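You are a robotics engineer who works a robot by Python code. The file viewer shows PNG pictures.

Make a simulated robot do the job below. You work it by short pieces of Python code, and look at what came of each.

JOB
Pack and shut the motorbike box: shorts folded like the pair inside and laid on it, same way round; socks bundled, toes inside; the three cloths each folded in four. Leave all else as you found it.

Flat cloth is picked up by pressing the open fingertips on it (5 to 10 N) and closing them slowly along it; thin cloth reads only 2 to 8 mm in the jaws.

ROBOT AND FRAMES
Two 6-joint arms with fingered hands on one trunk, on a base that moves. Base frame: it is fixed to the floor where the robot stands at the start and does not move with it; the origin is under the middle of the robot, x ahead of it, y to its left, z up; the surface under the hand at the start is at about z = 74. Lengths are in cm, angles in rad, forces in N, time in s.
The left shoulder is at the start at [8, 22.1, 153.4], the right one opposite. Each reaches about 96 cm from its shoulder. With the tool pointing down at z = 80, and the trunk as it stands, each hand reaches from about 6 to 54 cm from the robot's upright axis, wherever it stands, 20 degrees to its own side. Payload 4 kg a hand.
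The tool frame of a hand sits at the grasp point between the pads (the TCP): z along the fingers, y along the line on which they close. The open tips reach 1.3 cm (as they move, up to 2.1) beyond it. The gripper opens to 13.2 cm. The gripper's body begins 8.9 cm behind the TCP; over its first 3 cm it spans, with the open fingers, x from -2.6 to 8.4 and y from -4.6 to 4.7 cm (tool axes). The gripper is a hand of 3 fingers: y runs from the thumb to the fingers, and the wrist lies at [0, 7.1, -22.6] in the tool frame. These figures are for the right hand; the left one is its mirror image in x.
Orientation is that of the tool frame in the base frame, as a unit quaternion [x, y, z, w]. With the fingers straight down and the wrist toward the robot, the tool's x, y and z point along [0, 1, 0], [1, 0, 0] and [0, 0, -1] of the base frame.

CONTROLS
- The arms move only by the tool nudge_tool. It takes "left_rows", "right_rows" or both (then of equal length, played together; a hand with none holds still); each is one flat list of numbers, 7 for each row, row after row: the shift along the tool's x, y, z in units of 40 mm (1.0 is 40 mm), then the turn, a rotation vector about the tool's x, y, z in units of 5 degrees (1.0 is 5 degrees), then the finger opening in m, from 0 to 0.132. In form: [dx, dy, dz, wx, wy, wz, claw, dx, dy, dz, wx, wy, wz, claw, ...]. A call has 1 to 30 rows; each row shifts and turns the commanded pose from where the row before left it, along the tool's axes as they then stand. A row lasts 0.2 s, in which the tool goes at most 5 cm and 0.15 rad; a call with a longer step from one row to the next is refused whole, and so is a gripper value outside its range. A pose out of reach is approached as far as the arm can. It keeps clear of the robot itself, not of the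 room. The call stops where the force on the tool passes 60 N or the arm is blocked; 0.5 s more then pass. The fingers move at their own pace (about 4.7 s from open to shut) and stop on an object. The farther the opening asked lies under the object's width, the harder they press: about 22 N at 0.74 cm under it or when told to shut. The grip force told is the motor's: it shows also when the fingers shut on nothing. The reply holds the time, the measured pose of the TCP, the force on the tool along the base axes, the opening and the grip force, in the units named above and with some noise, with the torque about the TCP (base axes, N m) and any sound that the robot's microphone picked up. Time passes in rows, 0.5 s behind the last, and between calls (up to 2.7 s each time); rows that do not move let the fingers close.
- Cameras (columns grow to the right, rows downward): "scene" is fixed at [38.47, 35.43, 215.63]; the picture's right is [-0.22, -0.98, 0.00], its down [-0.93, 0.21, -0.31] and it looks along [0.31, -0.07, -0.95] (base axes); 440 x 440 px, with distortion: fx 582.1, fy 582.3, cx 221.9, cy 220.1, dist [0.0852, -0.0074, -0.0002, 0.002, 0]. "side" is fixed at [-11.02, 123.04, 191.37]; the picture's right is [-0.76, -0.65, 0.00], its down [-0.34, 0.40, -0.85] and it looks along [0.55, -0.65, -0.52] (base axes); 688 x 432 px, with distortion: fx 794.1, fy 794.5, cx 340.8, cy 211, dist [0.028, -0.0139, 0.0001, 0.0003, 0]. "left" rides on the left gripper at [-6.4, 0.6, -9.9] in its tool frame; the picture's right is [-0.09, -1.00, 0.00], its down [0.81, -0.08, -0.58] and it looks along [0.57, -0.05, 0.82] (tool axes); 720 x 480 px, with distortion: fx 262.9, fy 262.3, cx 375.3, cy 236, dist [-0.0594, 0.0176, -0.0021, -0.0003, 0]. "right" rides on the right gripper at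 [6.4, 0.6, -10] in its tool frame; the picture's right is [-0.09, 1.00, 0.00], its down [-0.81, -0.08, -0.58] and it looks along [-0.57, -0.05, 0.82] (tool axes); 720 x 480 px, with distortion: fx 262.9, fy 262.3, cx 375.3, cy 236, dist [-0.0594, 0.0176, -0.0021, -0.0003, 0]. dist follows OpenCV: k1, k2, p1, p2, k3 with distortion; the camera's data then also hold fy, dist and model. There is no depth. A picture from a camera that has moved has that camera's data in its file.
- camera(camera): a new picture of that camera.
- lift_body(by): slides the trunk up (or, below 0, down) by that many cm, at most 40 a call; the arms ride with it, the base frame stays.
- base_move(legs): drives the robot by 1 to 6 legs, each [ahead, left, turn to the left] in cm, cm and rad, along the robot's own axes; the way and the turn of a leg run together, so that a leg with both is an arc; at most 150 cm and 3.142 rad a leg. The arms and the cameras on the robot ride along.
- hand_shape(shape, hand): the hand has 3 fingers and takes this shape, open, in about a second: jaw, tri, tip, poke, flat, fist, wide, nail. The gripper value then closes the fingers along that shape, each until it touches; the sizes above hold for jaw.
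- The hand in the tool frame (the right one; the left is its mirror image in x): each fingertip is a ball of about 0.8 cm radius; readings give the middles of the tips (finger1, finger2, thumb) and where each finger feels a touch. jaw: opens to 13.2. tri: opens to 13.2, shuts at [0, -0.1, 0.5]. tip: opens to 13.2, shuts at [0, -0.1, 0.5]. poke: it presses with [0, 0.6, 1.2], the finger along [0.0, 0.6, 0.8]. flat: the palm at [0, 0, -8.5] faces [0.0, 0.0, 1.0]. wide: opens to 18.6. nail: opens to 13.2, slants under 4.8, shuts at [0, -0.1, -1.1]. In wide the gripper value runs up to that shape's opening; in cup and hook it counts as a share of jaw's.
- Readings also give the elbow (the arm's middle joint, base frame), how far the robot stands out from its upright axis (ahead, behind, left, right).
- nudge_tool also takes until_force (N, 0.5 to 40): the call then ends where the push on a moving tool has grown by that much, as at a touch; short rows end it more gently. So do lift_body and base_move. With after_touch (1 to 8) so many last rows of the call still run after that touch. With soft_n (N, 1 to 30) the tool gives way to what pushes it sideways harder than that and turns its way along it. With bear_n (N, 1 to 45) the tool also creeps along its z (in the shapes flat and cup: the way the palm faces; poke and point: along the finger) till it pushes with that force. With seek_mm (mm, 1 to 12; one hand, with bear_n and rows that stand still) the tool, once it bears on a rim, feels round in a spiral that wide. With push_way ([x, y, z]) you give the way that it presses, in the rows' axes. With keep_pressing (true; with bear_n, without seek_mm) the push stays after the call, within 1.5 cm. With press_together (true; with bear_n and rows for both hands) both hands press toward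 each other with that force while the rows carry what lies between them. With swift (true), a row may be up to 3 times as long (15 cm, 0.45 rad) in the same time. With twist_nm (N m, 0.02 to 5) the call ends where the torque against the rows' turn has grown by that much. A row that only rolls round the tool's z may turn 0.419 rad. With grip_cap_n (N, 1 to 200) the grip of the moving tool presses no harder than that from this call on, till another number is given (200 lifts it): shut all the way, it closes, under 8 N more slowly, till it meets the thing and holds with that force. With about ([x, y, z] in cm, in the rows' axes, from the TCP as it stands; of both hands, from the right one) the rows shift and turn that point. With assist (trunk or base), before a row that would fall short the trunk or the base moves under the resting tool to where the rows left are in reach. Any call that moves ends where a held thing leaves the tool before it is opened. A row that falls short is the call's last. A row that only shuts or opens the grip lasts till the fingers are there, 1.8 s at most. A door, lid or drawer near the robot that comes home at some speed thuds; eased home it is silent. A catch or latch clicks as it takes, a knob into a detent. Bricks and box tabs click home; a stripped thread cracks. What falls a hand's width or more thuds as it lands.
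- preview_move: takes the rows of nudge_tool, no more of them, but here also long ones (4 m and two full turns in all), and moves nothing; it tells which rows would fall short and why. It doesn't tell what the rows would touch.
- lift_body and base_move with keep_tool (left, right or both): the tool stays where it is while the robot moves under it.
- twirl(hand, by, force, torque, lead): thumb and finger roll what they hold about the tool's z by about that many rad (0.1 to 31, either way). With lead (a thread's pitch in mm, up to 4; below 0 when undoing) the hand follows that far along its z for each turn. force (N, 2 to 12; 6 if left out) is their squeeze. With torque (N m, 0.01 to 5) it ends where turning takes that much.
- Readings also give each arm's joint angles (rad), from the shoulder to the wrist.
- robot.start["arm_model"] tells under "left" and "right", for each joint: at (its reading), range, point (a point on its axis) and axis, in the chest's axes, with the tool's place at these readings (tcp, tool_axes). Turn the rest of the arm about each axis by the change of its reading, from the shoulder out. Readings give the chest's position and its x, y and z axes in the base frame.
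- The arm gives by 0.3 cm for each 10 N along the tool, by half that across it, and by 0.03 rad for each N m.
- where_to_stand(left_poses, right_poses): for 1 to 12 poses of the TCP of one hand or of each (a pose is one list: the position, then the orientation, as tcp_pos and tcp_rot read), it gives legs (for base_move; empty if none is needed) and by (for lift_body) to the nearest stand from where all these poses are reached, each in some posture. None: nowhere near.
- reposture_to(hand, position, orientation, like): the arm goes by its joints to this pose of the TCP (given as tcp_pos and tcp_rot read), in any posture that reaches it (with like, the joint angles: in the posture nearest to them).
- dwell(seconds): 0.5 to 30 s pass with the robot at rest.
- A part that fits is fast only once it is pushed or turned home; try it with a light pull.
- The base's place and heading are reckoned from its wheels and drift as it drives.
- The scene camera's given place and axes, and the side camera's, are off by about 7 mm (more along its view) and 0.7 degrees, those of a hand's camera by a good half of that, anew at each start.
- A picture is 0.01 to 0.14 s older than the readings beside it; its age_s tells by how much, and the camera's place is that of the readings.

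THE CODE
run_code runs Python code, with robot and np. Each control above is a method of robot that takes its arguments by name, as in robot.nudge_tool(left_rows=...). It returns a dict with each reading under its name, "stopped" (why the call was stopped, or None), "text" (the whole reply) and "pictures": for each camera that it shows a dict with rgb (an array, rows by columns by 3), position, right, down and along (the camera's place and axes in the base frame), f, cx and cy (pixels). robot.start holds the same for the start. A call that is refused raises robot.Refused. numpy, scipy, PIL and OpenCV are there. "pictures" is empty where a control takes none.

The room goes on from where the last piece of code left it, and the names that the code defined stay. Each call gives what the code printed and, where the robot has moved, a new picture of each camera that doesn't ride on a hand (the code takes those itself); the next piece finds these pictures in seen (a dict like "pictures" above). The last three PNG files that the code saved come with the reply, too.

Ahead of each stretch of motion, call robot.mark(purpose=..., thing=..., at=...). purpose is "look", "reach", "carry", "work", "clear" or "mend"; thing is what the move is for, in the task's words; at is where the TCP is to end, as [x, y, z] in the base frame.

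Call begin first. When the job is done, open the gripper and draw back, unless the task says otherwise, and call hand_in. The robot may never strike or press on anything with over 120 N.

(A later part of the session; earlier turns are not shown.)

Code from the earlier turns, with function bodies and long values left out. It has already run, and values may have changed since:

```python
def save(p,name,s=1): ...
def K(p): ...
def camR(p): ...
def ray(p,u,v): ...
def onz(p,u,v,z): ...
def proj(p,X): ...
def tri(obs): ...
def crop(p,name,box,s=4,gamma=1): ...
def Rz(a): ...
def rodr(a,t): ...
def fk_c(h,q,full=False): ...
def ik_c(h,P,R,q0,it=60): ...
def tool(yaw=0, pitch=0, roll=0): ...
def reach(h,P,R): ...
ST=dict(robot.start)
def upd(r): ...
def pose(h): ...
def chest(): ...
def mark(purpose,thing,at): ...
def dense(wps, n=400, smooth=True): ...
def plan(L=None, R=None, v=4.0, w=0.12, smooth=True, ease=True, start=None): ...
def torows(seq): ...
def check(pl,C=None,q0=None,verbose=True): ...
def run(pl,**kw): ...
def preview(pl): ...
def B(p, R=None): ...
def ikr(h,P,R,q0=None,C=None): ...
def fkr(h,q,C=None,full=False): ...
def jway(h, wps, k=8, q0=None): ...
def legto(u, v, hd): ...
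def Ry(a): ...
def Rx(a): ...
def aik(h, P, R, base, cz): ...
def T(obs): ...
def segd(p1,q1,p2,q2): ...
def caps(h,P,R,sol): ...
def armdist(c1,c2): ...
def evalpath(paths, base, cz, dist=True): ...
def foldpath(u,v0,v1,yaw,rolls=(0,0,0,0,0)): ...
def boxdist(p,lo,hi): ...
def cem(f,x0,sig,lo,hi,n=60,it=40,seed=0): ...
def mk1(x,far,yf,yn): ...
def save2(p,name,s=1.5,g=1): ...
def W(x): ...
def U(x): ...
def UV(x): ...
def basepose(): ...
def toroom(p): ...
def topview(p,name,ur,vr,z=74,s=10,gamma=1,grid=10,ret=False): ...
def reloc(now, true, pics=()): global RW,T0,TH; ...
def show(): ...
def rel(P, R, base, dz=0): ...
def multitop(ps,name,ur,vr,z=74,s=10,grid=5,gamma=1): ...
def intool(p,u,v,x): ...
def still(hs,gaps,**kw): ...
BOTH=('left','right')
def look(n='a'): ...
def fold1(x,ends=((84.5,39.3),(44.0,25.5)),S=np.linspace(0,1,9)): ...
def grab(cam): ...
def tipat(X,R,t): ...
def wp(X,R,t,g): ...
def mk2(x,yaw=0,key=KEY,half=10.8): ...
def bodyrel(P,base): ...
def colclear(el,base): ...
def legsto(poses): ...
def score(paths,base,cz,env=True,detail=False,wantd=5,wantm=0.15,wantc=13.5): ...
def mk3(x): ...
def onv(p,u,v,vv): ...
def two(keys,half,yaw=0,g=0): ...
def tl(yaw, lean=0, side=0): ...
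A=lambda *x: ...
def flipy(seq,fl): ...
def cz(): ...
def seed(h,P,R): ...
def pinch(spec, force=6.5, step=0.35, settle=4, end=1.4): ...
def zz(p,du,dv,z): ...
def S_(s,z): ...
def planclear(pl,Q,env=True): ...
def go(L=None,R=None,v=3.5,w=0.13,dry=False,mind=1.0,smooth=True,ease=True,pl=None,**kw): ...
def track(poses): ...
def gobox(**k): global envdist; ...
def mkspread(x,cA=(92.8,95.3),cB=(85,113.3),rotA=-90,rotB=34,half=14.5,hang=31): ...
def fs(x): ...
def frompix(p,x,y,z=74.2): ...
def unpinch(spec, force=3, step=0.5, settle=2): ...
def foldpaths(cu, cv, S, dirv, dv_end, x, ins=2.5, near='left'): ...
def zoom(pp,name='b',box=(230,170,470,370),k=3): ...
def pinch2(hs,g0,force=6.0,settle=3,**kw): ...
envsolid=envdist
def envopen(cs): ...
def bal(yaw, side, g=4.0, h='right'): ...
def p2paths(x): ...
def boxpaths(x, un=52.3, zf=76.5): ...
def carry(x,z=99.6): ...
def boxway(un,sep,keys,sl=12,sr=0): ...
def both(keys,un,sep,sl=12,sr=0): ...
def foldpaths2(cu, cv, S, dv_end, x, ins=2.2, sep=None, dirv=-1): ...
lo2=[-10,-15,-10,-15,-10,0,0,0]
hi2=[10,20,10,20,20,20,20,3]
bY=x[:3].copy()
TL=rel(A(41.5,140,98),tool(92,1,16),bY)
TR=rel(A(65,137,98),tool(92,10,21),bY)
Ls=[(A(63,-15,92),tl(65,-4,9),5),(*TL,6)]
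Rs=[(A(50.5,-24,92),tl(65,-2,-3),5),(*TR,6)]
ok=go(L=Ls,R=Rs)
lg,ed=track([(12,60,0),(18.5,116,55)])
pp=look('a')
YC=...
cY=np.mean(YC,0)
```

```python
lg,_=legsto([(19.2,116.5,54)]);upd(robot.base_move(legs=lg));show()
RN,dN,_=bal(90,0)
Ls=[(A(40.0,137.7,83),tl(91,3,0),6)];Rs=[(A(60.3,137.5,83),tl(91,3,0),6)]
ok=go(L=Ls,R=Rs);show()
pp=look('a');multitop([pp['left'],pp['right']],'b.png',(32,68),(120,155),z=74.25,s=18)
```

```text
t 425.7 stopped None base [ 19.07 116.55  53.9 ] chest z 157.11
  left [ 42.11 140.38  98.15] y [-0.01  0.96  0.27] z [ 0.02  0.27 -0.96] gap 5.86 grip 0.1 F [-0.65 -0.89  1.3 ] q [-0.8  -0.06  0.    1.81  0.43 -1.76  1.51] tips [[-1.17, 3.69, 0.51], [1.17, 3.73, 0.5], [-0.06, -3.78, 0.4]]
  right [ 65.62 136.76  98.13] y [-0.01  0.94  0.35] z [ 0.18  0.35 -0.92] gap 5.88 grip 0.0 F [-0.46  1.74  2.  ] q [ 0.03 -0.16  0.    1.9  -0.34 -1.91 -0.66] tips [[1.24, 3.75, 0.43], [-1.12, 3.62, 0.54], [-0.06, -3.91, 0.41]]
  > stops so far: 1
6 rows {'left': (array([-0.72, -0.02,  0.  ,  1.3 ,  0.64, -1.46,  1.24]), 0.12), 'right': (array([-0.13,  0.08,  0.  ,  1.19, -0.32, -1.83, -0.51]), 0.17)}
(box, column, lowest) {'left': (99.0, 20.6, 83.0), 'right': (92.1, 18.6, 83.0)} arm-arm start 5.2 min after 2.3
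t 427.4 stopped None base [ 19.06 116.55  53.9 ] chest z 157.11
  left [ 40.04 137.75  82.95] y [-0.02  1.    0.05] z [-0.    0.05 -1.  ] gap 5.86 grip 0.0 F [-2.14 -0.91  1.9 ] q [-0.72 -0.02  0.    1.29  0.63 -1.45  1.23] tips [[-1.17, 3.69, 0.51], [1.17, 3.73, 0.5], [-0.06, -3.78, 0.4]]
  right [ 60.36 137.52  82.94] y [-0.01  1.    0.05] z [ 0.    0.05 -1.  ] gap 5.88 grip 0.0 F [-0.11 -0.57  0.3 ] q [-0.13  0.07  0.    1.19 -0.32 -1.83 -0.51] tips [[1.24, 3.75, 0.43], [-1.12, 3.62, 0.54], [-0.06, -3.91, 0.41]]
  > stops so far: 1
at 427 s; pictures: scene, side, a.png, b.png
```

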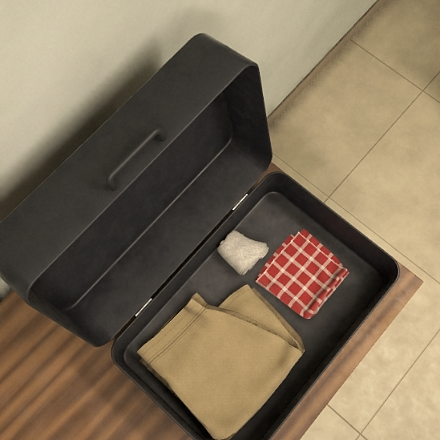

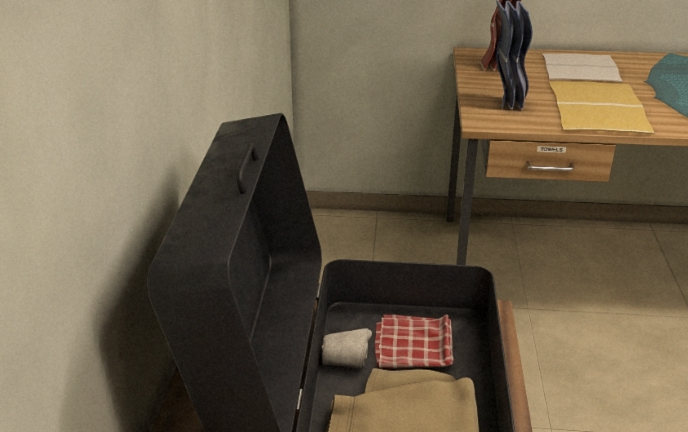

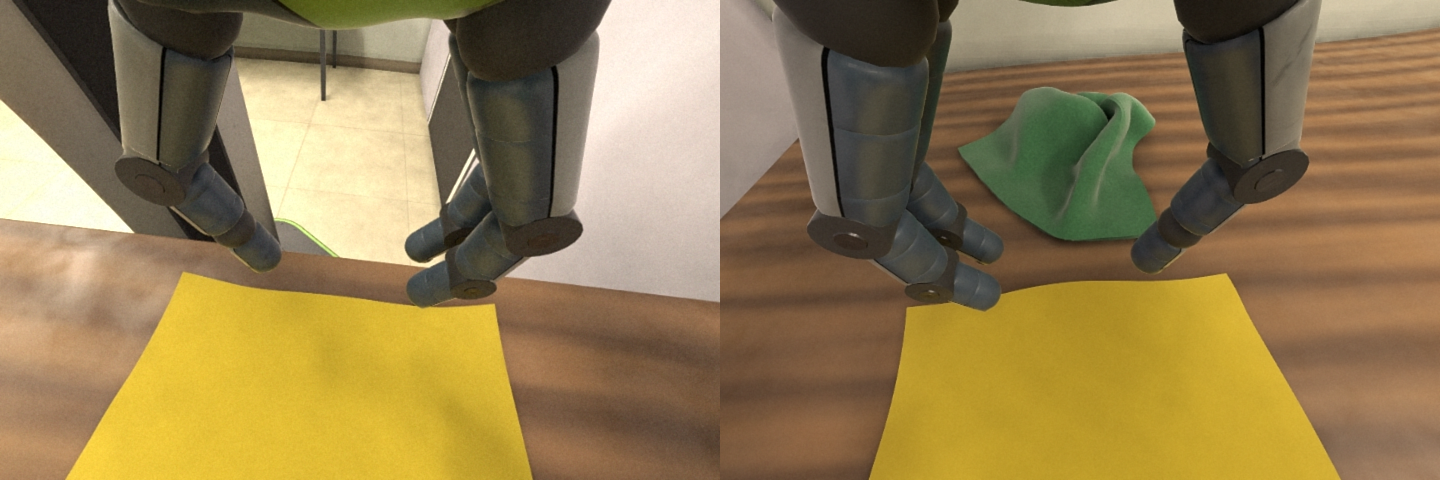

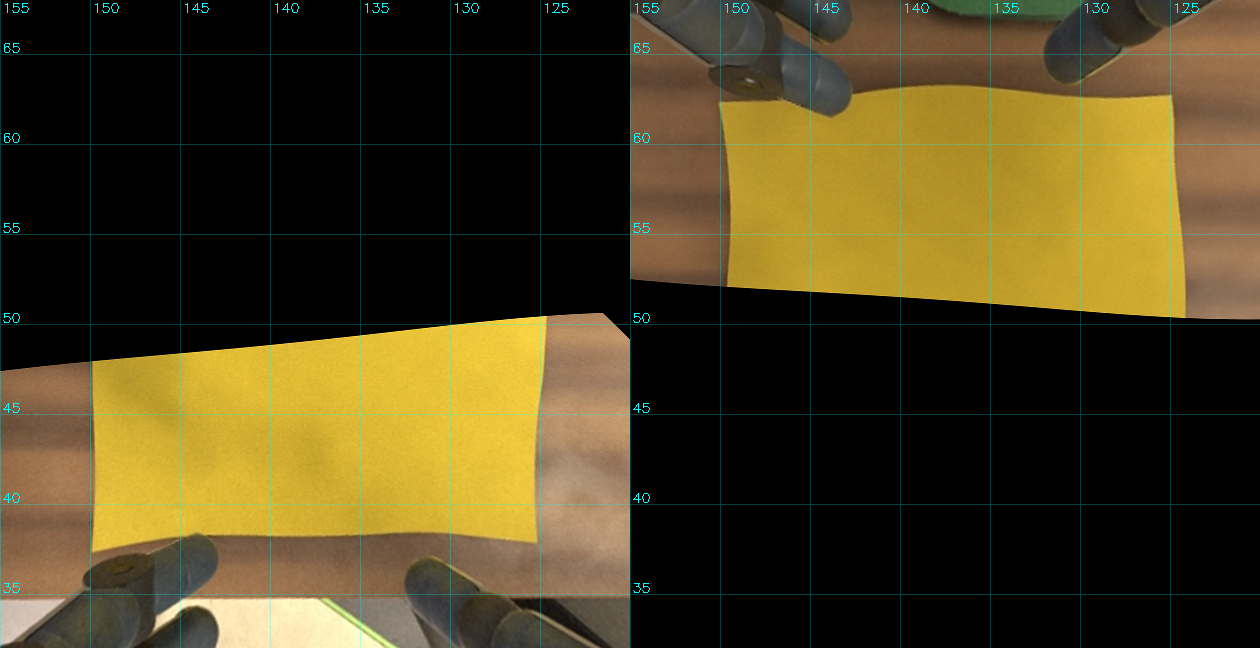

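```python
def grasp(spec,g=6.0,force=5.5,v=2.0):
    # spec {hand:(P,R)}; comes down, presses, shuts in one stroke
    offs=np.mean([UV(ST[h+'_force'])[2] for h in spec])
    kw={h[0].upper():[(P,R,g)] for h,(P,R) in spec.items()}
    if not go(**kw,v=v): return False
    show()
    pinch2.off=offs
    try: r=pinch2(list(spec),g,force=force)
    finally: del pinch2.off
    show();return not r['stopped']
mark('reach','yellow cloth: middle line',(40.4,137.55,75.6))
ok=grasp({'left':(A(40.4,137.55,75.62),tl(90,1.5,0)),'right':(A(61.0,137.45,75.62),tl(90,1.5,0))})
pp=look('a');zoom(pp)
```

```text
5 rows {'left': (array([-0.71,  0.13,  0.  ,  0.87,  0.69, -1.26,  1.03]), 0.12), 'right': (array([-0.12,  0.27,  0.  ,  0.67, -0.31, -1.55, -0.41]), 0.15)}
(box, column, lowest) {'left': (99.0, 21.7, 75.6), 'right': (99.0, 26.3, 75.6)} arm-arm start 2.3 min after 2.3
t 428.9 stopped None base [ 19.06 116.55  53.9 ] chest z 157.12
  left [ 40.45 137.57  75.65] y [-0.    1.    0.02] z [ 0.    0.02 -1.  ] gap 5.86 grip 0.1 F [-2.61 -1.43  2.  ] q [-0.71  0.13  0.    0.86  0.7  -1.25  1.03] tips [[-1.17, 3.69, 0.51], [1.17, 3.73, 0.5], [-0.06, -3.78, 0.4]]
  right [ 61.01 137.56  75.62] y [-0.    1.    0.03] z [-0.01  0.03 -1.  ] gap 5.9 grip 0.0 F [-0.25 -0.58  1.3 ] q [-0.11  0.28  0.    0.65 -0.31 -1.53 -0.41] tips [[1.24, 3.75, 0.43], [-1.12, 3.62, 0.54], [0.0, -3.91, 0.4]]
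  > stops so far: 1
t 433.8 stopped None base [ 19.06 116.55  53.9 ] chest z 157.12
  left [ 40.47 137.57  75.46] y [-0.    1.    0.02] z [ 0.01  0.02 -1.  ] gap 0.0 grip 21.7 F [-1.92 -2.17  8.1 ] q [-0.71  0.14  0.    0.84  0.7  -1.24  1.02] tips [[-1.21, 0.18, 0.46], [1.19, 0.29, 0.4], [0.04, -1.01, 0.41]]
  right [ 61.01 137.55  75.55] y [-0.    1.    0.03] z [-0.    0.03 -1.  ] gap 0.0 grip 22.4 F [-1.54 -0.38  5.1 ] q [-0.11  0.28  0.    0.63 -0.31 -1.52 -0.41] tips [[1.22, 0.2, 0.49], [-1.23, 0.09, 0.5], [0.03, -1.44, 0.45]]
  > right_touch: [-, -, [-0.07, -1.5, 1.53]]
  > stops so far: 1
at 434 s; pictures: scene, side, a.png, b.png
```

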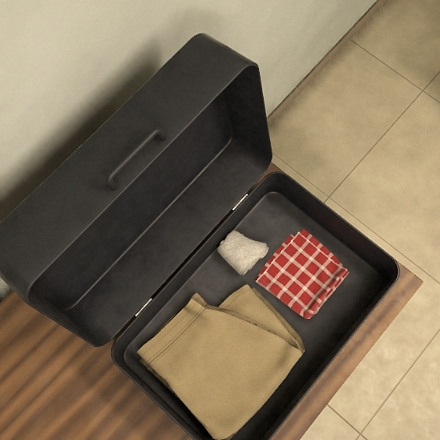

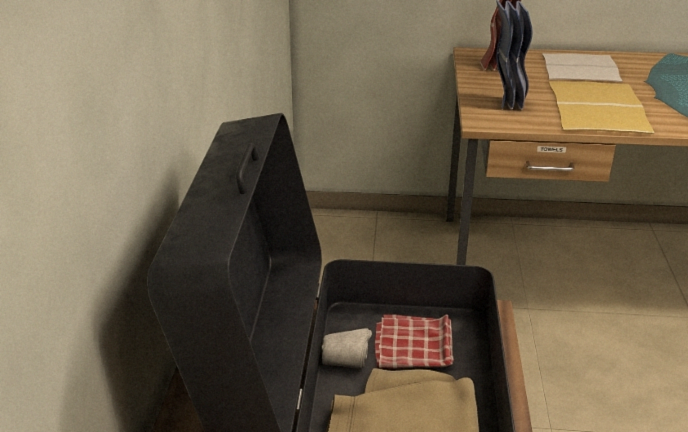

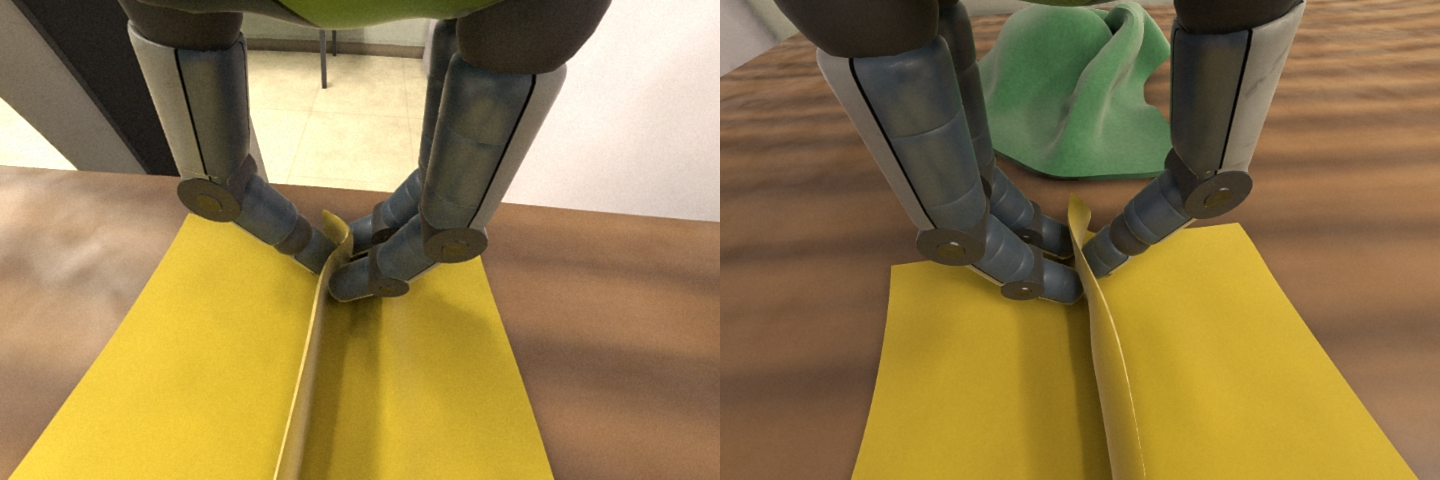

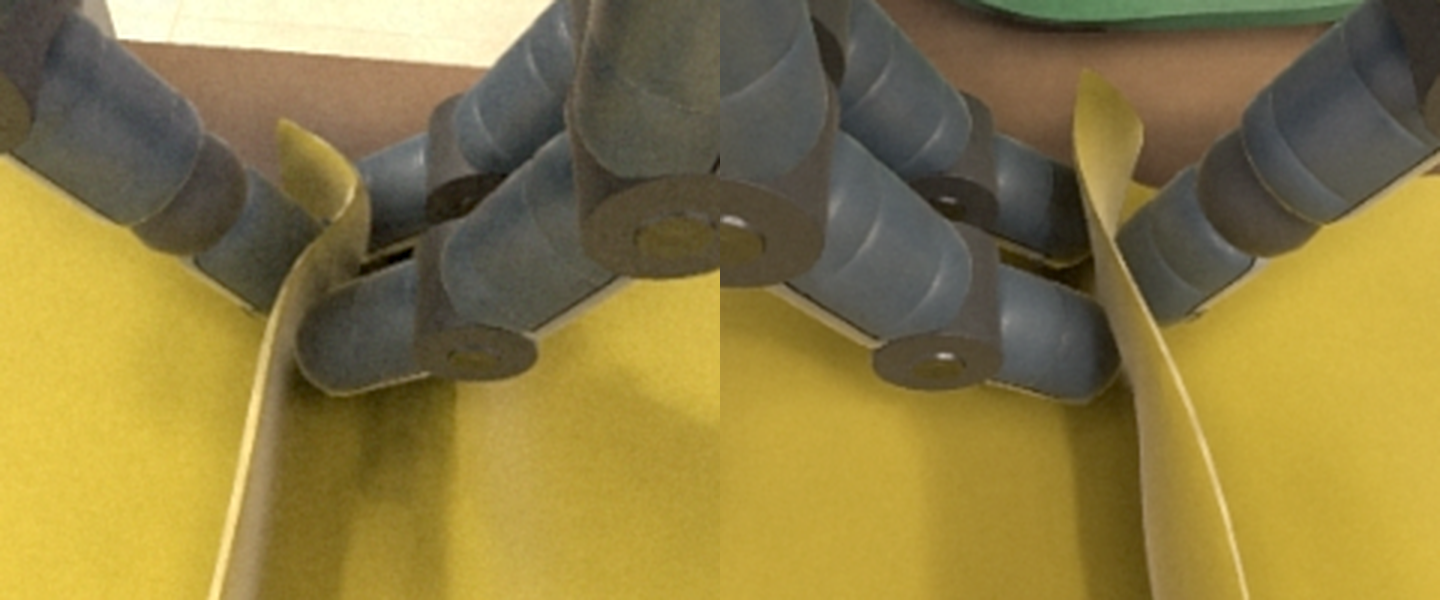

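```python
Ls=[(A(40.4,138.5,80),tool(90,0,7),0),(A(40.4,143.5,88.7),tool(90,0,18),0)]
Rs=[(A(60.9,138.5,80),tool(90,0,7),0),(A(60.9,143.5,88.7),tool(90,0,18),0)]
mark('work','yellow cloth: first fold',Ls[-1][0])
ok=go(L=Ls,R=Rs,v=2.2)
show();pp=look('a')
```

```text
8 rows {'left': (array([-0.73, -0.07,  0.  ,  1.55,  0.38, -1.56,  1.34]), 0.14), 'right': (array([-0.11,  0.02,  0.  ,  1.45, -0.19, -1.81, -0.53]), 0.18)}
(box, column, lowest) {'left': (99.0, 20.8, 75.5), 'right': (97.5, 24.5, 75.6)} arm-arm start 2.6 min after 2.5
t 436.0 stopped None base [ 19.06 116.55  53.9 ] chest z 157.11
  left [ 40.46 143.51  88.58] y [0.01 0.95 0.31] z [-0.    0.31 -0.95] gap 0.0 grip 21.8 F [ 0.14 -1.2   0.3 ] q [-0.74 -0.06  0.    1.53  0.37 -1.56  1.34] tips [[-1.21, 0.18, 0.46], [1.19, 0.29, 0.4], [-0.01, -0.92, 0.35]]
  right [ 60.9  143.5   88.59] y [0.   0.95 0.31] z [-0.    0.31 -0.95] gap 0.0 grip 21.3 F [-2.04  1.01  1.1 ] q [-0.11  0.02  0.    1.44 -0.19 -1.8  -0.53] tips [[1.22, 0.2, 0.49], [-1.23, 0.09, 0.5], [0.03, -1.44, 0.45]]
  > stops so far: 1
at 437 s; pictures: scene, side, a.png
```

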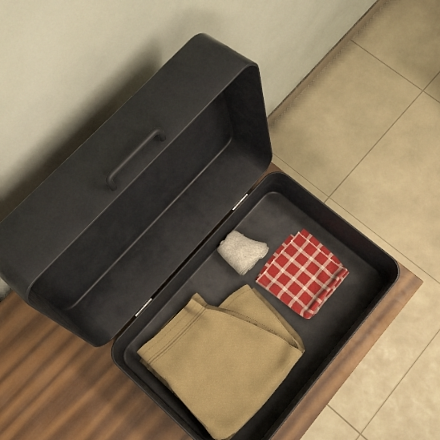

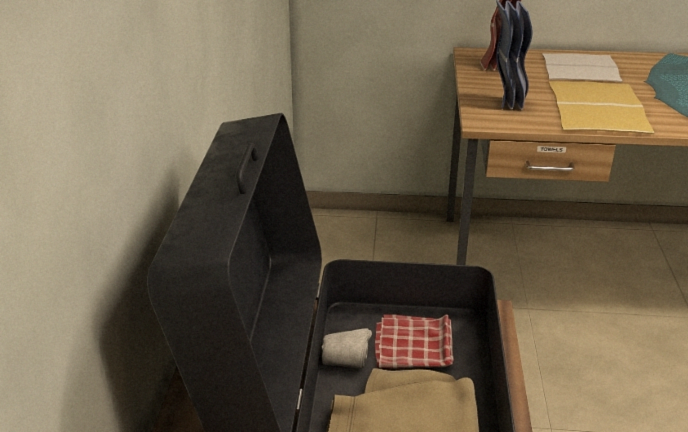

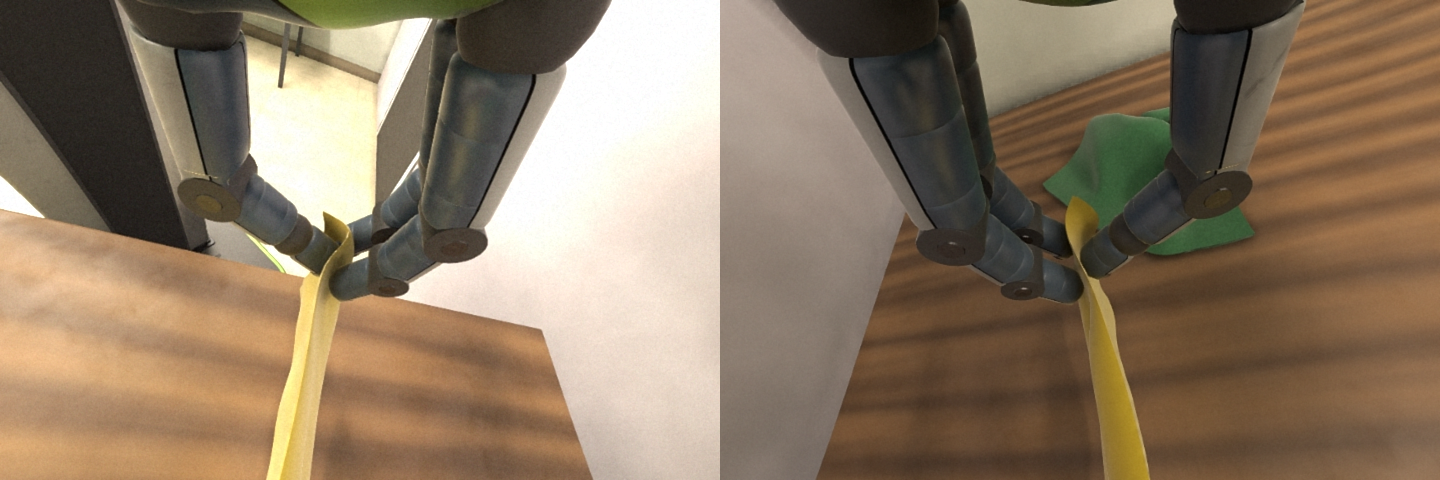

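```python
keys=[(141,85.5,18),(136,80.2,19),(132.3,77.2,20),(130,76.2,20)]
Ls=[(A(40.4,v,z),tool(90,0,r_),0) for (v,z,r_) in keys];Rs=[(A(60.9,v,z),tool(90,0,r_),0) for (v,z,r_) in keys]
mark('work','yellow cloth: first fold',Ls[-1][0])
ok=go(L=Ls,R=Rs,v=2.0);show()
if ok:
    mark('clear','yellow cloth',(40.4,128,83))
    go(L=[(A(40.4,129.2,76.7),tool(90,0,20),3.0)],R=[(A(60.9,129.2,76.7),tool(90,0,20),3.0)],v=0.2,ease=False)
    go(L=[(A(40.4,126.5,77.6),tool(90,0,20),3.2),(A(40.4,126.5,81),tool(92,0,15),4.5),(A(41,129,85),tool(100,0,8),6)],R=[(A(60.9,126.5,77.6),tool(90,0,20),3.2),(A(61,126,81),tool(92,0,15),4.5),(A(61,125,85),tool(100,0,8),6)],v=2.0)
    show()
pp=look('a');multitop([pp['left'],pp['right']],'b.png',(32,68),(118,150),z=74.4,s=18)
```

```text
11 rows {'left': (array([-1.15,  0.08,  0.  ,  0.98,  0.41, -1.03,  1.57]), 0.07), 'right': (array([ 0.16, -0.15,  0.  ,  1.23, -0.25, -1.34, -0.7 ]), 0.05)}
(box, column, lowest) {'left': (99.0, 20.9, 76.2), 'right': (92.6, 19.0, 76.2)} arm-arm start 2.4 min after 2.5
t 439.8 stopped None base [ 19.06 116.55  53.9 ] chest z 157.11
  left [ 40.38 129.97  76.14] y [0.   0.94 0.34] z [-0.    0.34 -0.94] gap 0.0 grip 22.1 F [ 0.65 -0.17  1.6 ] q [-1.15  0.1   0.    0.95  0.41 -1.02  1.57] tips [[-1.21, 0.18, 0.46], [1.19, 0.29, 0.4], [-0.01, -0.92, 0.35]]
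  right [ 60.88 129.86  76.24] y [-0.    0.94  0.34] z [-0.    0.34 -0.94] gap 0.0 grip 21.9 F [-2.16  1.78  2.2 ] q [ 0.16 -0.14  0.    1.22 -0.26 -1.34 -0.7 ] tips [[1.22, 0.2, 0.49], [-1.23, 0.09, 0.5], [0.03, -1.44, 0.45]]
  > stops so far: 1
5 rows {'left': (array([-1.17,  0.08,  0.  ,  1.  ,  0.4 , -1.04,  1.6 ]), 0.01), 'right': (array([ 0.18, -0.17,  0.  ,  1.27, -0.26, -1.35, -0.72]), 0.01)}
(box, column, lowest) {'left': (99.0, 21.1, 76.1), 'right': (92.0, 18.2, 76.2)} arm-arm start 2.5 min after 2.5
7 rows {'left': (array([-1.04, -0.07,  0.  ,  1.43,  0.57, -1.23,  1.67]), 0.12), 'right': (array([ 0.13, -0.28,  0.  ,  1.62, -0.46, -1.67, -0.9 ]), 0.09)}
(box, column, lowest) {'left': (99.0, 20.4, 76.6), 'right': (89.3, 14.5, 76.7)} arm-arm start 2.6 min after 2.5
t 444.1 stopped None base [ 19.06 116.55  53.9 ] chest z 157.11
  left [ 40.94 129.04  85.08] y [-0.17  0.98  0.13] z [ 0.    0.14 -0.99] gap 5.95 grip 0.1 F [-2.35 -0.99  0.7 ] q [-1.04 -0.07  0.    1.43  0.57 -1.22  1.67] tips [[-1.25, 3.81, 0.47], [1.15, 3.75, 0.5], [-0.11, -3.84, 0.4]]
  right [ 60.93 125.12  85.04] y [-0.18  0.97  0.13] z [-0.    0.14 -0.99] gap 5.98 grip 0.0 F [-0.37  0.19  0.1 ] q [ 0.13 -0.27  0.    1.61 -0.46 -1.67 -0.9 ] tips [[1.27, 3.82, 0.49], [-1.18, 3.7, 0.46], [0.02, -3.92, 0.36]]
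  > stops so far: 1
at 444 s; pictures: scene, side, a.png, b.png
```

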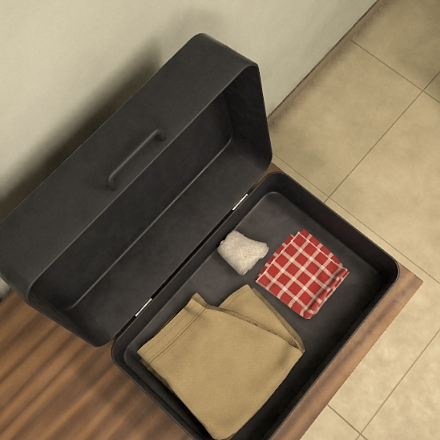

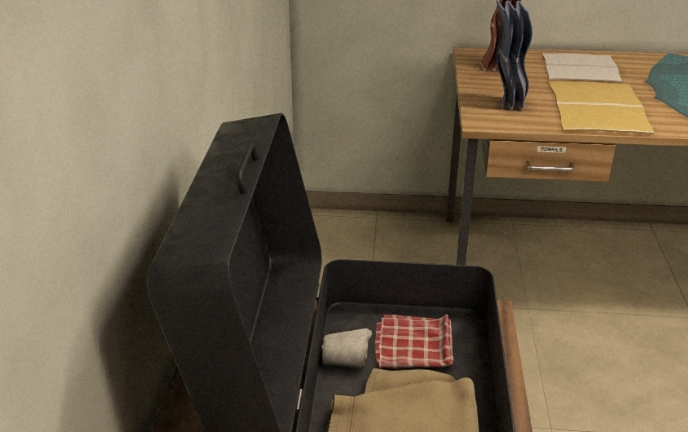

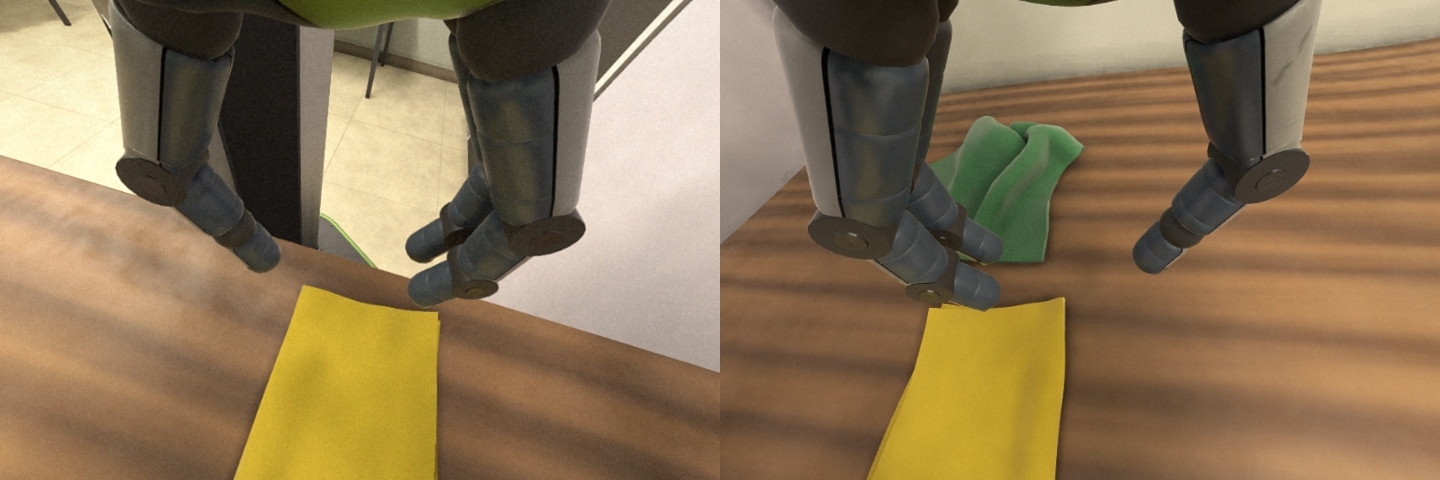

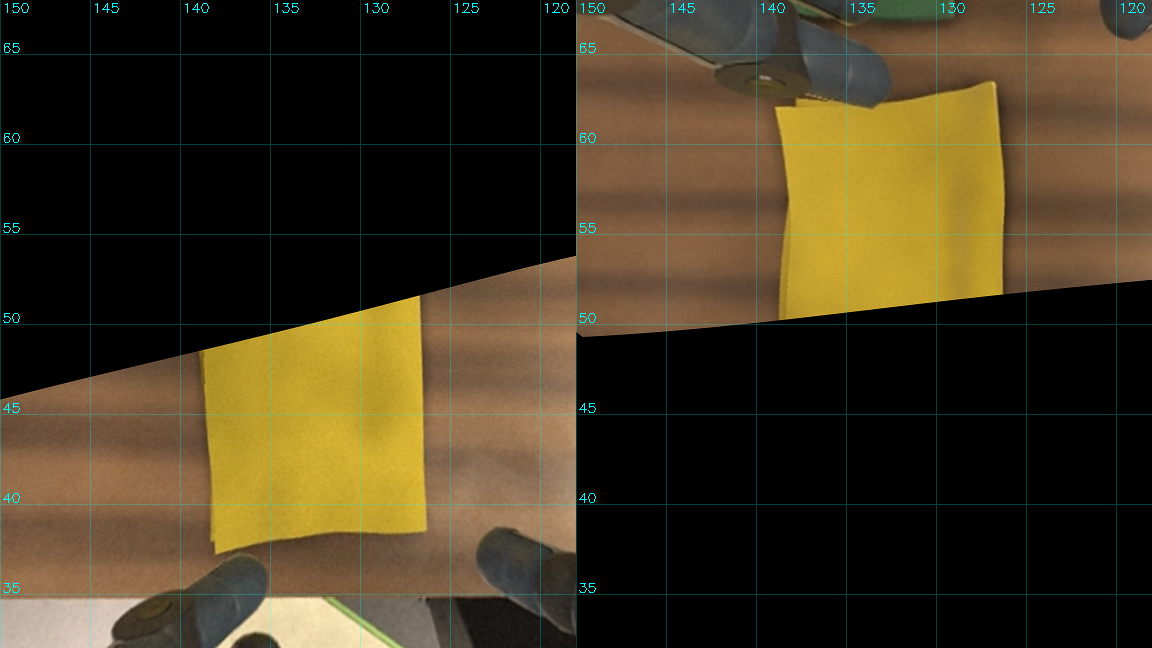

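```python
RL,dL,_=bal(180,13);RR,dR,_=bal(180,-12)
pL=A(50.05,136.6,74.3+dL);pR=A(50.6,128.4,74.3+dR);print(pL,pR)
Ls=[(A(43,137,85),tl(140,5,9),6),(pL+[0,0,4],RL,6)];Rs=[(A(57,123.5,85),tl(140,4,-8),6),(pR+[0,0,4],RR,6)]
if go(L=Ls,R=Rs,dry=True):
    mark('reach','yellow cloth: second fold line',pL)
    go(L=Ls,R=Rs)
    show();pp=look('a');multitop([pp['left'],pp['right']],'b.png',(32,68),(118,148),z=74.4,s=20)
```

```text
[ 50.05 136.6   75.68] [ 50.6  128.4   75.67]
13 rows {'left': (array([-0.79,  0.16,  0.  ,  0.96,  0.51, -0.56,  2.73]), 0.12), 'right': (array([-0.41, -0.49,  0.  ,  1.56, -0.77, -0.89, -1.27]), 0.08)}
(box, column, lowest) {'left': (99.0, 20.4, 79.7), 'right': (81.3, 11.1, 79.7)} arm-arm start 4.9 min after 2.1
13 rows {'left': (array([-0.79,  0.16,  0.  ,  0.96,  0.51, -0.56,  2.73]), 0.12), 'right': (array([-0.41, -0.49,  0.  ,  1.56, -0.77, -0.89, -1.27]), 0.08)}
(box, column, lowest) {'left': (99.0, 20.4, 79.7), 'right': (81.3, 11.1, 79.7)} arm-arm start 4.9 min after 2.1
t 447.3 stopped None base [ 19.06 116.55  53.9 ] chest z 157.11
  left [ 50.08 136.58  79.69] y [-1.    0.    0.07] z [-0.07 -0.22 -0.97] gap 5.95 grip 0.0 F [-1.69 -0.1   1.1 ] q [-0.8   0.17  0.    0.94  0.5  -0.56  2.73] tips [[-1.25, 3.81, 0.47], [1.15, 3.75, 0.5], [-0.11, -3.84, 0.4]]
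  right [ 50.64 128.37  79.56] y [-1.    0.    0.07] z [-0.06  0.21 -0.98] gap 5.98 grip 0.1 F [-0.49 -0.1   1.1 ] q [-0.41 -0.48  0.    1.54 -0.78 -0.89 -1.25] tips [[1.27, 3.82, 0.49], [-1.16, 3.88, 0.46], [0.02, -3.92, 0.36]]
  > stops so far: 1
at 447 s; pictures: scene, side, a.png, b.png
```

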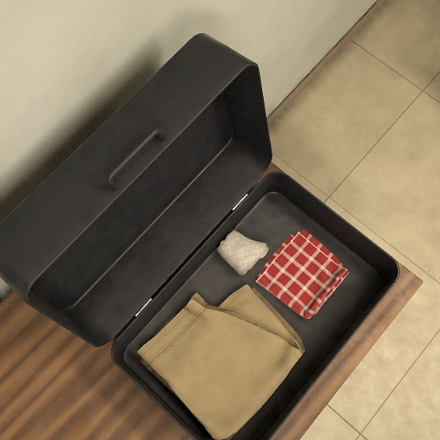

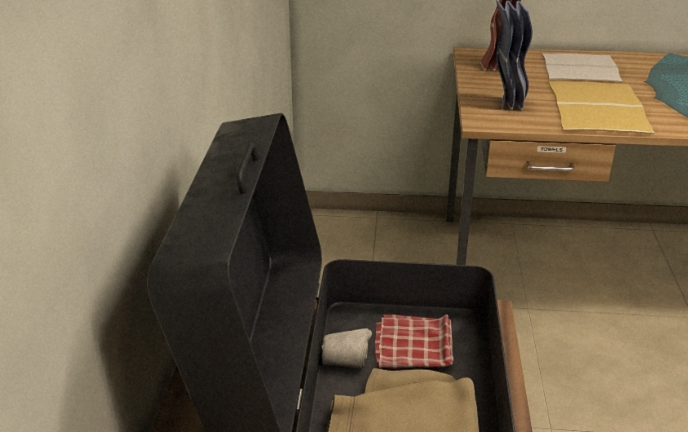

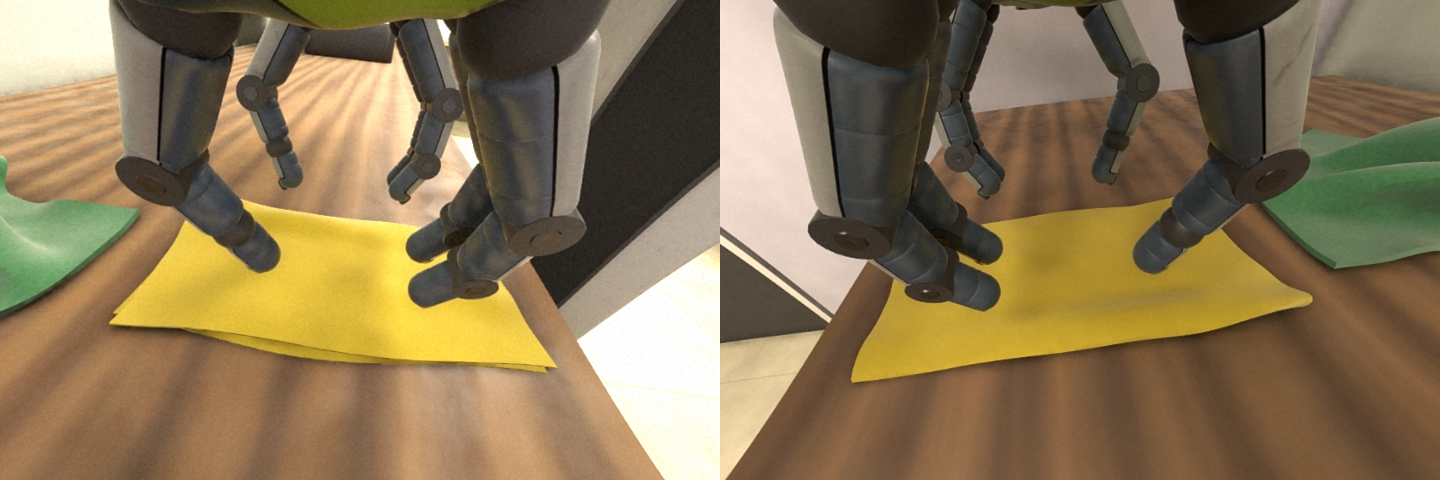

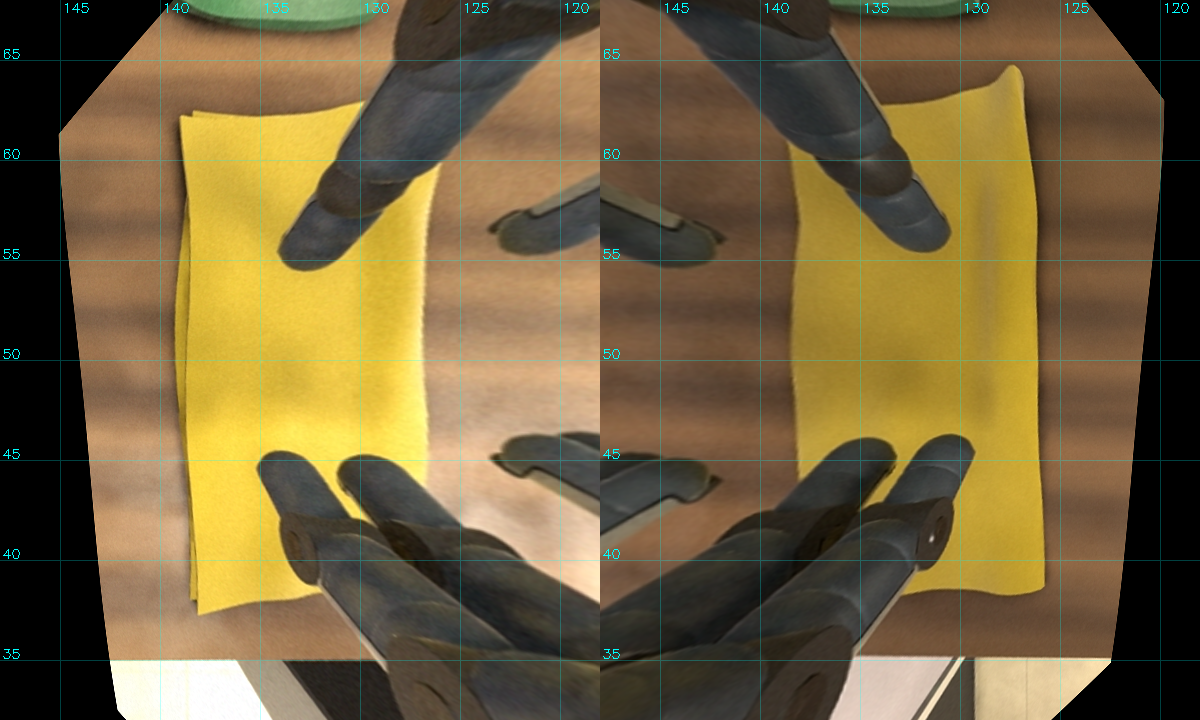

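```python
ok=grasp({'left':(A(50.05,136.6,75.72),RL),'right':(A(50.8,128.4,75.72),RR)},force=6.0,v=1.4)
pp=look('a');zoom(pp)
```

```text
4 rows {'left': (array([-0.79,  0.27,  0.  ,  0.65,  0.72, -0.4 ,  2.49]), 0.11), 'right': (array([-0.39, -0.42,  0.  ,  1.37, -0.84, -0.8 , -1.17]), 0.06)}
(box, column, lowest) {'left': (99.0, 25.2, 75.7), 'right': (81.8, 15.7, 75.7)} arm-arm start 2.1 min after 2.1
t 448.6 stopped None base [ 19.06 116.55  53.9 ] chest z 157.12
  left [ 50.11 136.64  75.79] y [-1.   -0.01  0.06] z [-0.06 -0.23 -0.97] gap 5.93 grip 0.0 F [-1.6  -0.45  4.3 ] q [-0.79  0.28  0.    0.64  0.76 -0.38  2.46] tips [[-1.25, 3.81, 0.47], [1.15, 3.75, 0.5], [0.0, -3.86, 0.43]]
  right [ 50.79 128.45  75.81] y [-1.    0.    0.06] z [-0.06  0.21 -0.98] gap 5.98 grip 0.1 F [-0.8   0.31  1.2 ] q [-0.39 -0.41  0.    1.36 -0.85 -0.8  -1.16] tips [[1.27, 3.82, 0.49], [-1.16, 3.88, 0.46], [0.02, -3.92, 0.36]]
  > stops so far: 1
t 452.5 stopped None base [ 19.06 116.55  53.9 ] chest z 157.11
  left [ 50.16 136.56  75.73] y [-1.   -0.01  0.06] z [-0.06 -0.23 -0.97] gap 0.05 grip 21.8 F [-1.58 -3.14  5.2 ] q [-0.8   0.28  0.    0.62  0.76 -0.38  2.45] tips [[-1.25, 0.84, 0.46], [1.19, 0.46, 0.66], [-0.05, -0.81, 0.29]]
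  right [ 50.78 128.63  75.75] y [-1.   -0.01  0.07] z [-0.07  0.22 -0.97] gap 0.55 grip 21.7 F [-2.51  1.69  5.4 ] q [-0.38 -0.41  0.    1.36 -0.85 -0.78 -1.16] tips [[1.2, 0.52, 0.41], [-1.22, 0.24, 0.47], [0.0, -1.36, 0.37]]
  > stops so far: 1
at 453 s; pictures: scene, side, a.png, b.png
```

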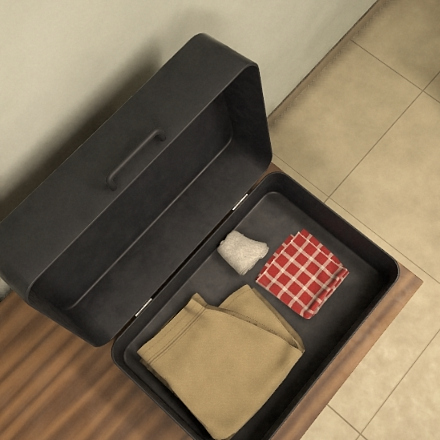

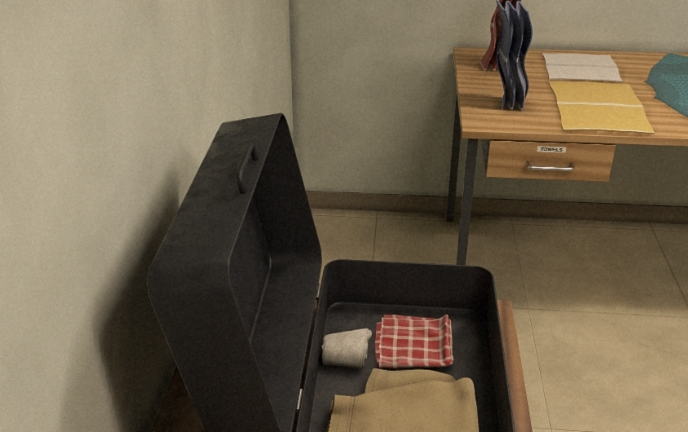

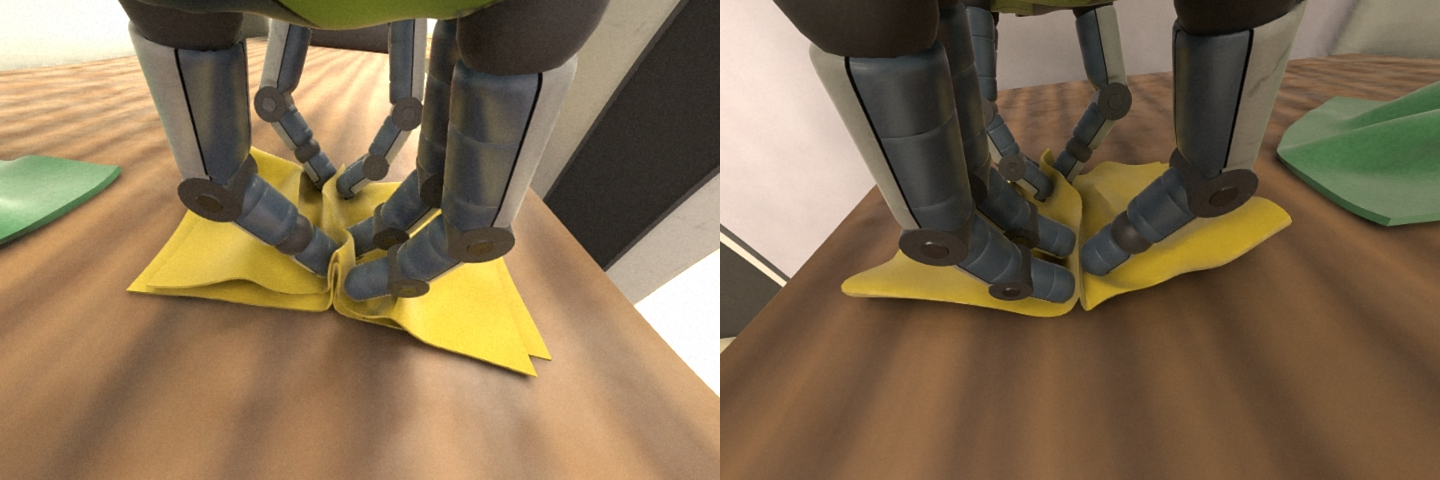

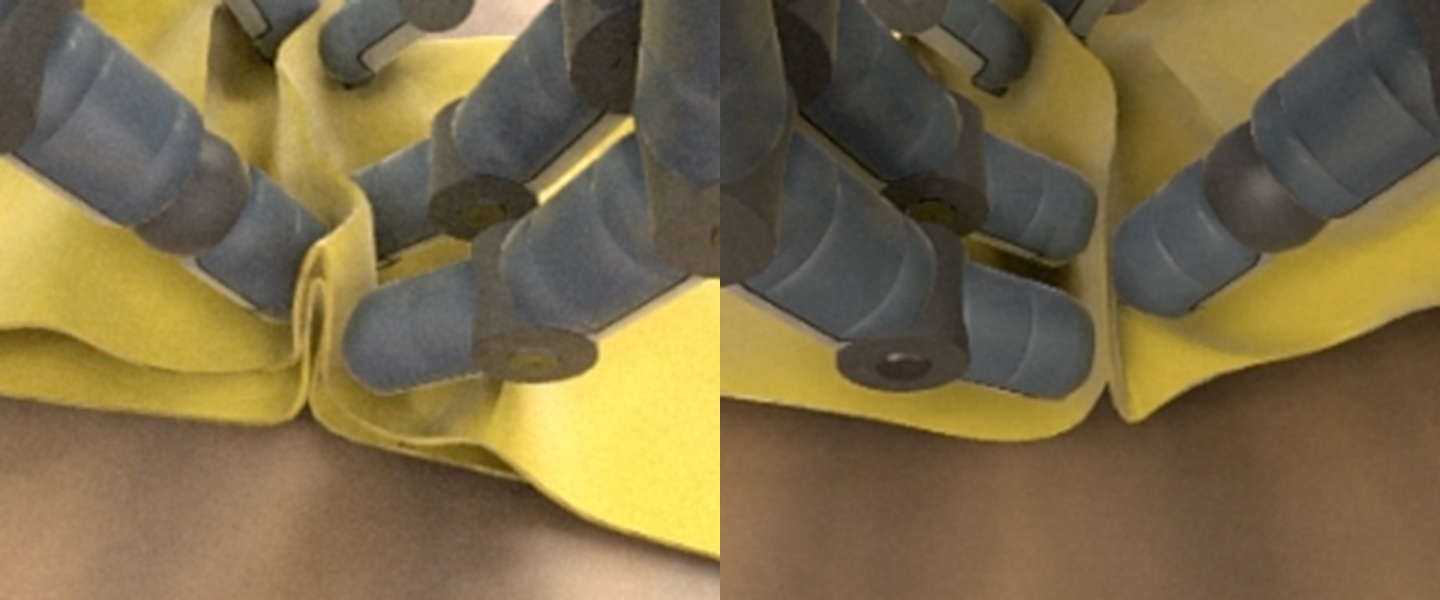

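```python
envdist=envopen
def ypaths(x,un=54.3,sep=7.95):
    P={'left':[],'right':[]}
    for v,z,ln in[(-35,100.5,x[1]),(-36,89.5,x[1]),(-29,81,-12),(-24.8,78,-17),(-22,81,-17)]:
        P['left'].append((A(un+sep,v,z),tl(90,ln,25-x[0])));P['right'].append((A(un,v,z),tl(90,ln,-x[0])))
    return P
f=lambda x:score(ypaths(x[3:]),x[:3],157.1,env=True,wantm=0.2,wantc=13.5,wantd=2.0)+0.01*abs(x[3]-11)+0.005*abs(x[4])+0.003*abs(x[2]+40)
c,x=cem(f,[24,8,-45,10,-3],[3,6,8,2,3],[5,-20,-90,5,-12],[25,40,0,14,5],n=50,it=22)
d=score(ypaths(x[3:]),x[:3],157.1,env=True,detail=True);print(round(c,2),x.round(1),np.round([d[1],d[2],d[3],d[5]],2))
for h in BOTH: print(h,np.round(d[4][h],2)[:,[0,1,3,4,5,6]].tolist())
bB=x[:3].copy();xb=x.copy()
envdist=envsolid
for un in(54.3,48):
    P0=ypaths(x[3:],un);C={h:rel(*P0[h][0],bB) for h in BOTH};print({h:(C[h][0].round(1),C[h][1][:,1].round(2)) for h in BOTH})
    d=score({h:[C[h]] for h in BOTH},basepose(),cz(),env=False,detail=True);print(np.round([d[1],d[2],d[5]],2),{h:d[4][h][0].round(2).tolist() for h in BOTH})
```

```text
0.48 [ 25.    2.8 -40.    5.   -0. ] [ 0.32  1.81  2.42 21.93]
left [[-0.35, 0.31, 1.35, 0.63, -1.21, 2.66], [-0.36, 0.41, 0.87, 0.76, -0.91, 2.38], [-0.22, 0.28, 0.73, 1.23, -0.81, 1.76], [-0.12, 0.24, 0.62, 1.43, -0.87, 1.45], [-0.07, 0.08, 0.97, 1.27, -0.95, 1.66]]
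right [[-0.45, -0.04, 1.83, -0.65, -1.52, -1.85], [-0.42, -0.02, 1.49, -0.68, -1.25, -1.67], [-0.74, 0.06, 1.07, -0.97, -1.28, -1.13], [-0.91, 0.18, 0.76, -1.03, -1.34, -0.87], [-0.98, 0.12, 0.95, -0.97, -1.47, -0.95]]
{'left': (array([ 54.3, 156.3, 100.5]), array([-1.  , -0.07, -0.  ])), 'right': (array([ 54.8, 148.4, 100.5]), array([-1.  , -0.07, -0.  ]))}
[ 0.35  1.81 21.93] {'left': [-0.35, 0.31, 0.0, 1.35, 0.63, -1.21, 2.66], 'right': [-0.45, -0.04, 0.0, 1.83, -0.65, -1.52, -1.85]}
{'left': (array([ 54.7, 150. , 100.5]), array([-1.  , -0.07, -0.  ])), 'right': (array([ 55.2, 142.1, 100.5]), array([-1.  , -0.07, -0.  ]))}
[ 0.22  1.81 18.15] {'left': [-0.46, 0.23, 0.0, 1.47, 0.57, -1.17, 2.78], 'right': [-0.4, -0.2, 0.0, 1.99, -0.64, -1.49, -1.89]}
at 453 s; pictures: none, as the robot has not moved
```

```python
C={'left':rel(A(48+7.95,-33,100.5),tl(90,-2,16),bB),'right':rel(A(48,-33,100.5),tl(90,-2,-9),bB)}
Ls=[(A(50.2,137,80),tl(180,3,13.5),0),(*C['left'],0)];Rs=[(A(50.8,129.07,80),tl(180,3,-11.5),0),(*C['right'],0)]
mark('carry','yellow cloth',C['left'][0])
ok=go(L=Ls,R=Rs,v=2.4);show();pp=look('a')
lg,ed=track([(14,80,-40),(24,3,-40)]);print(np.round(lg,2),ed)
```

```text
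13 rows {'left': (array([-0.47,  0.13,  0.  ,  1.6 ,  0.53, -1.15,  2.76]), 0.17), 'right': (array([-0.5 , -0.26,  0.  ,  2.03, -0.69, -1.47, -1.75]), 0.1)}
(box, column, lowest) {'left': (99.0, 23.8, 75.7), 'right': (81.8, 15.7, 75.8)} arm-arm start 1.8 min after 1.8
t 455.9 stopped None base [ 19.06 116.55  53.9 ] chest z 157.11
  left [ 52.69 149.74 100.41] y [-1.   -0.06 -0.03] z [ 0.05 -0.26 -0.96] gap 0.0 grip 22.1 F [-1.48 -1.22  0.2 ] q [-0.48  0.13  0.    1.6   0.51 -1.14  2.77] tips [[-1.19, 0.69, 0.21], [1.19, 0.46, 0.66], [0.0, -0.79, 0.29]]
  right [ 53.23 141.97 100.19] y [-1.   -0.06 -0.03] z [ 0.02  0.15 -0.99] gap 0.36 grip 9.8 F [-1.12  1.    0.8 ] q [-0.49 -0.26  0.    2.01 -0.69 -1.46 -1.74] tips [[1.2, 0.52, 0.41], [-1.22, 0.24, 0.47], [0.02, -1.53, 0.33]]
  > stops so far: 1
left [(62, 138, 99.0), (68, 124, 99.0), (71, 110, 91.8), (72, 95, 77.0), (69, 81, 62.5), (64, 67, 49.4), (55, 55, 38.6), (45, 44, 29.1), (46, 35, 21.0), (47, 25, 14.5), (49, 15, 11.8), (50, 6, 11.8), (51, -4, 11.8), (52, -14, 11.8), (54, -23, 11.8), (55, -33, 11.8)]
right [(61, 130, 80.2), (65, 117, 72.7), (67, 103, 65.9), (66, 90, 60.5), (63, 76, 57.1), (56, 64, 47.1), (48, 53, 37.0), (37, 44, 29.2), (38, 35, 21.0), (40, 25, 14.4), (41, 15, 11.7), (42, 6, 11.7), (43, -4, 11.7), (45, -14, 11.7), (46, -23, 11.7), (47, -33, 11.7)]
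base u max 24.6
[[-10.59 -40.    -1.64]
 [ 57.15 -52.56   0.  ]] 11.666709833670268
at 456 s; pictures: scene, side, a.png
```

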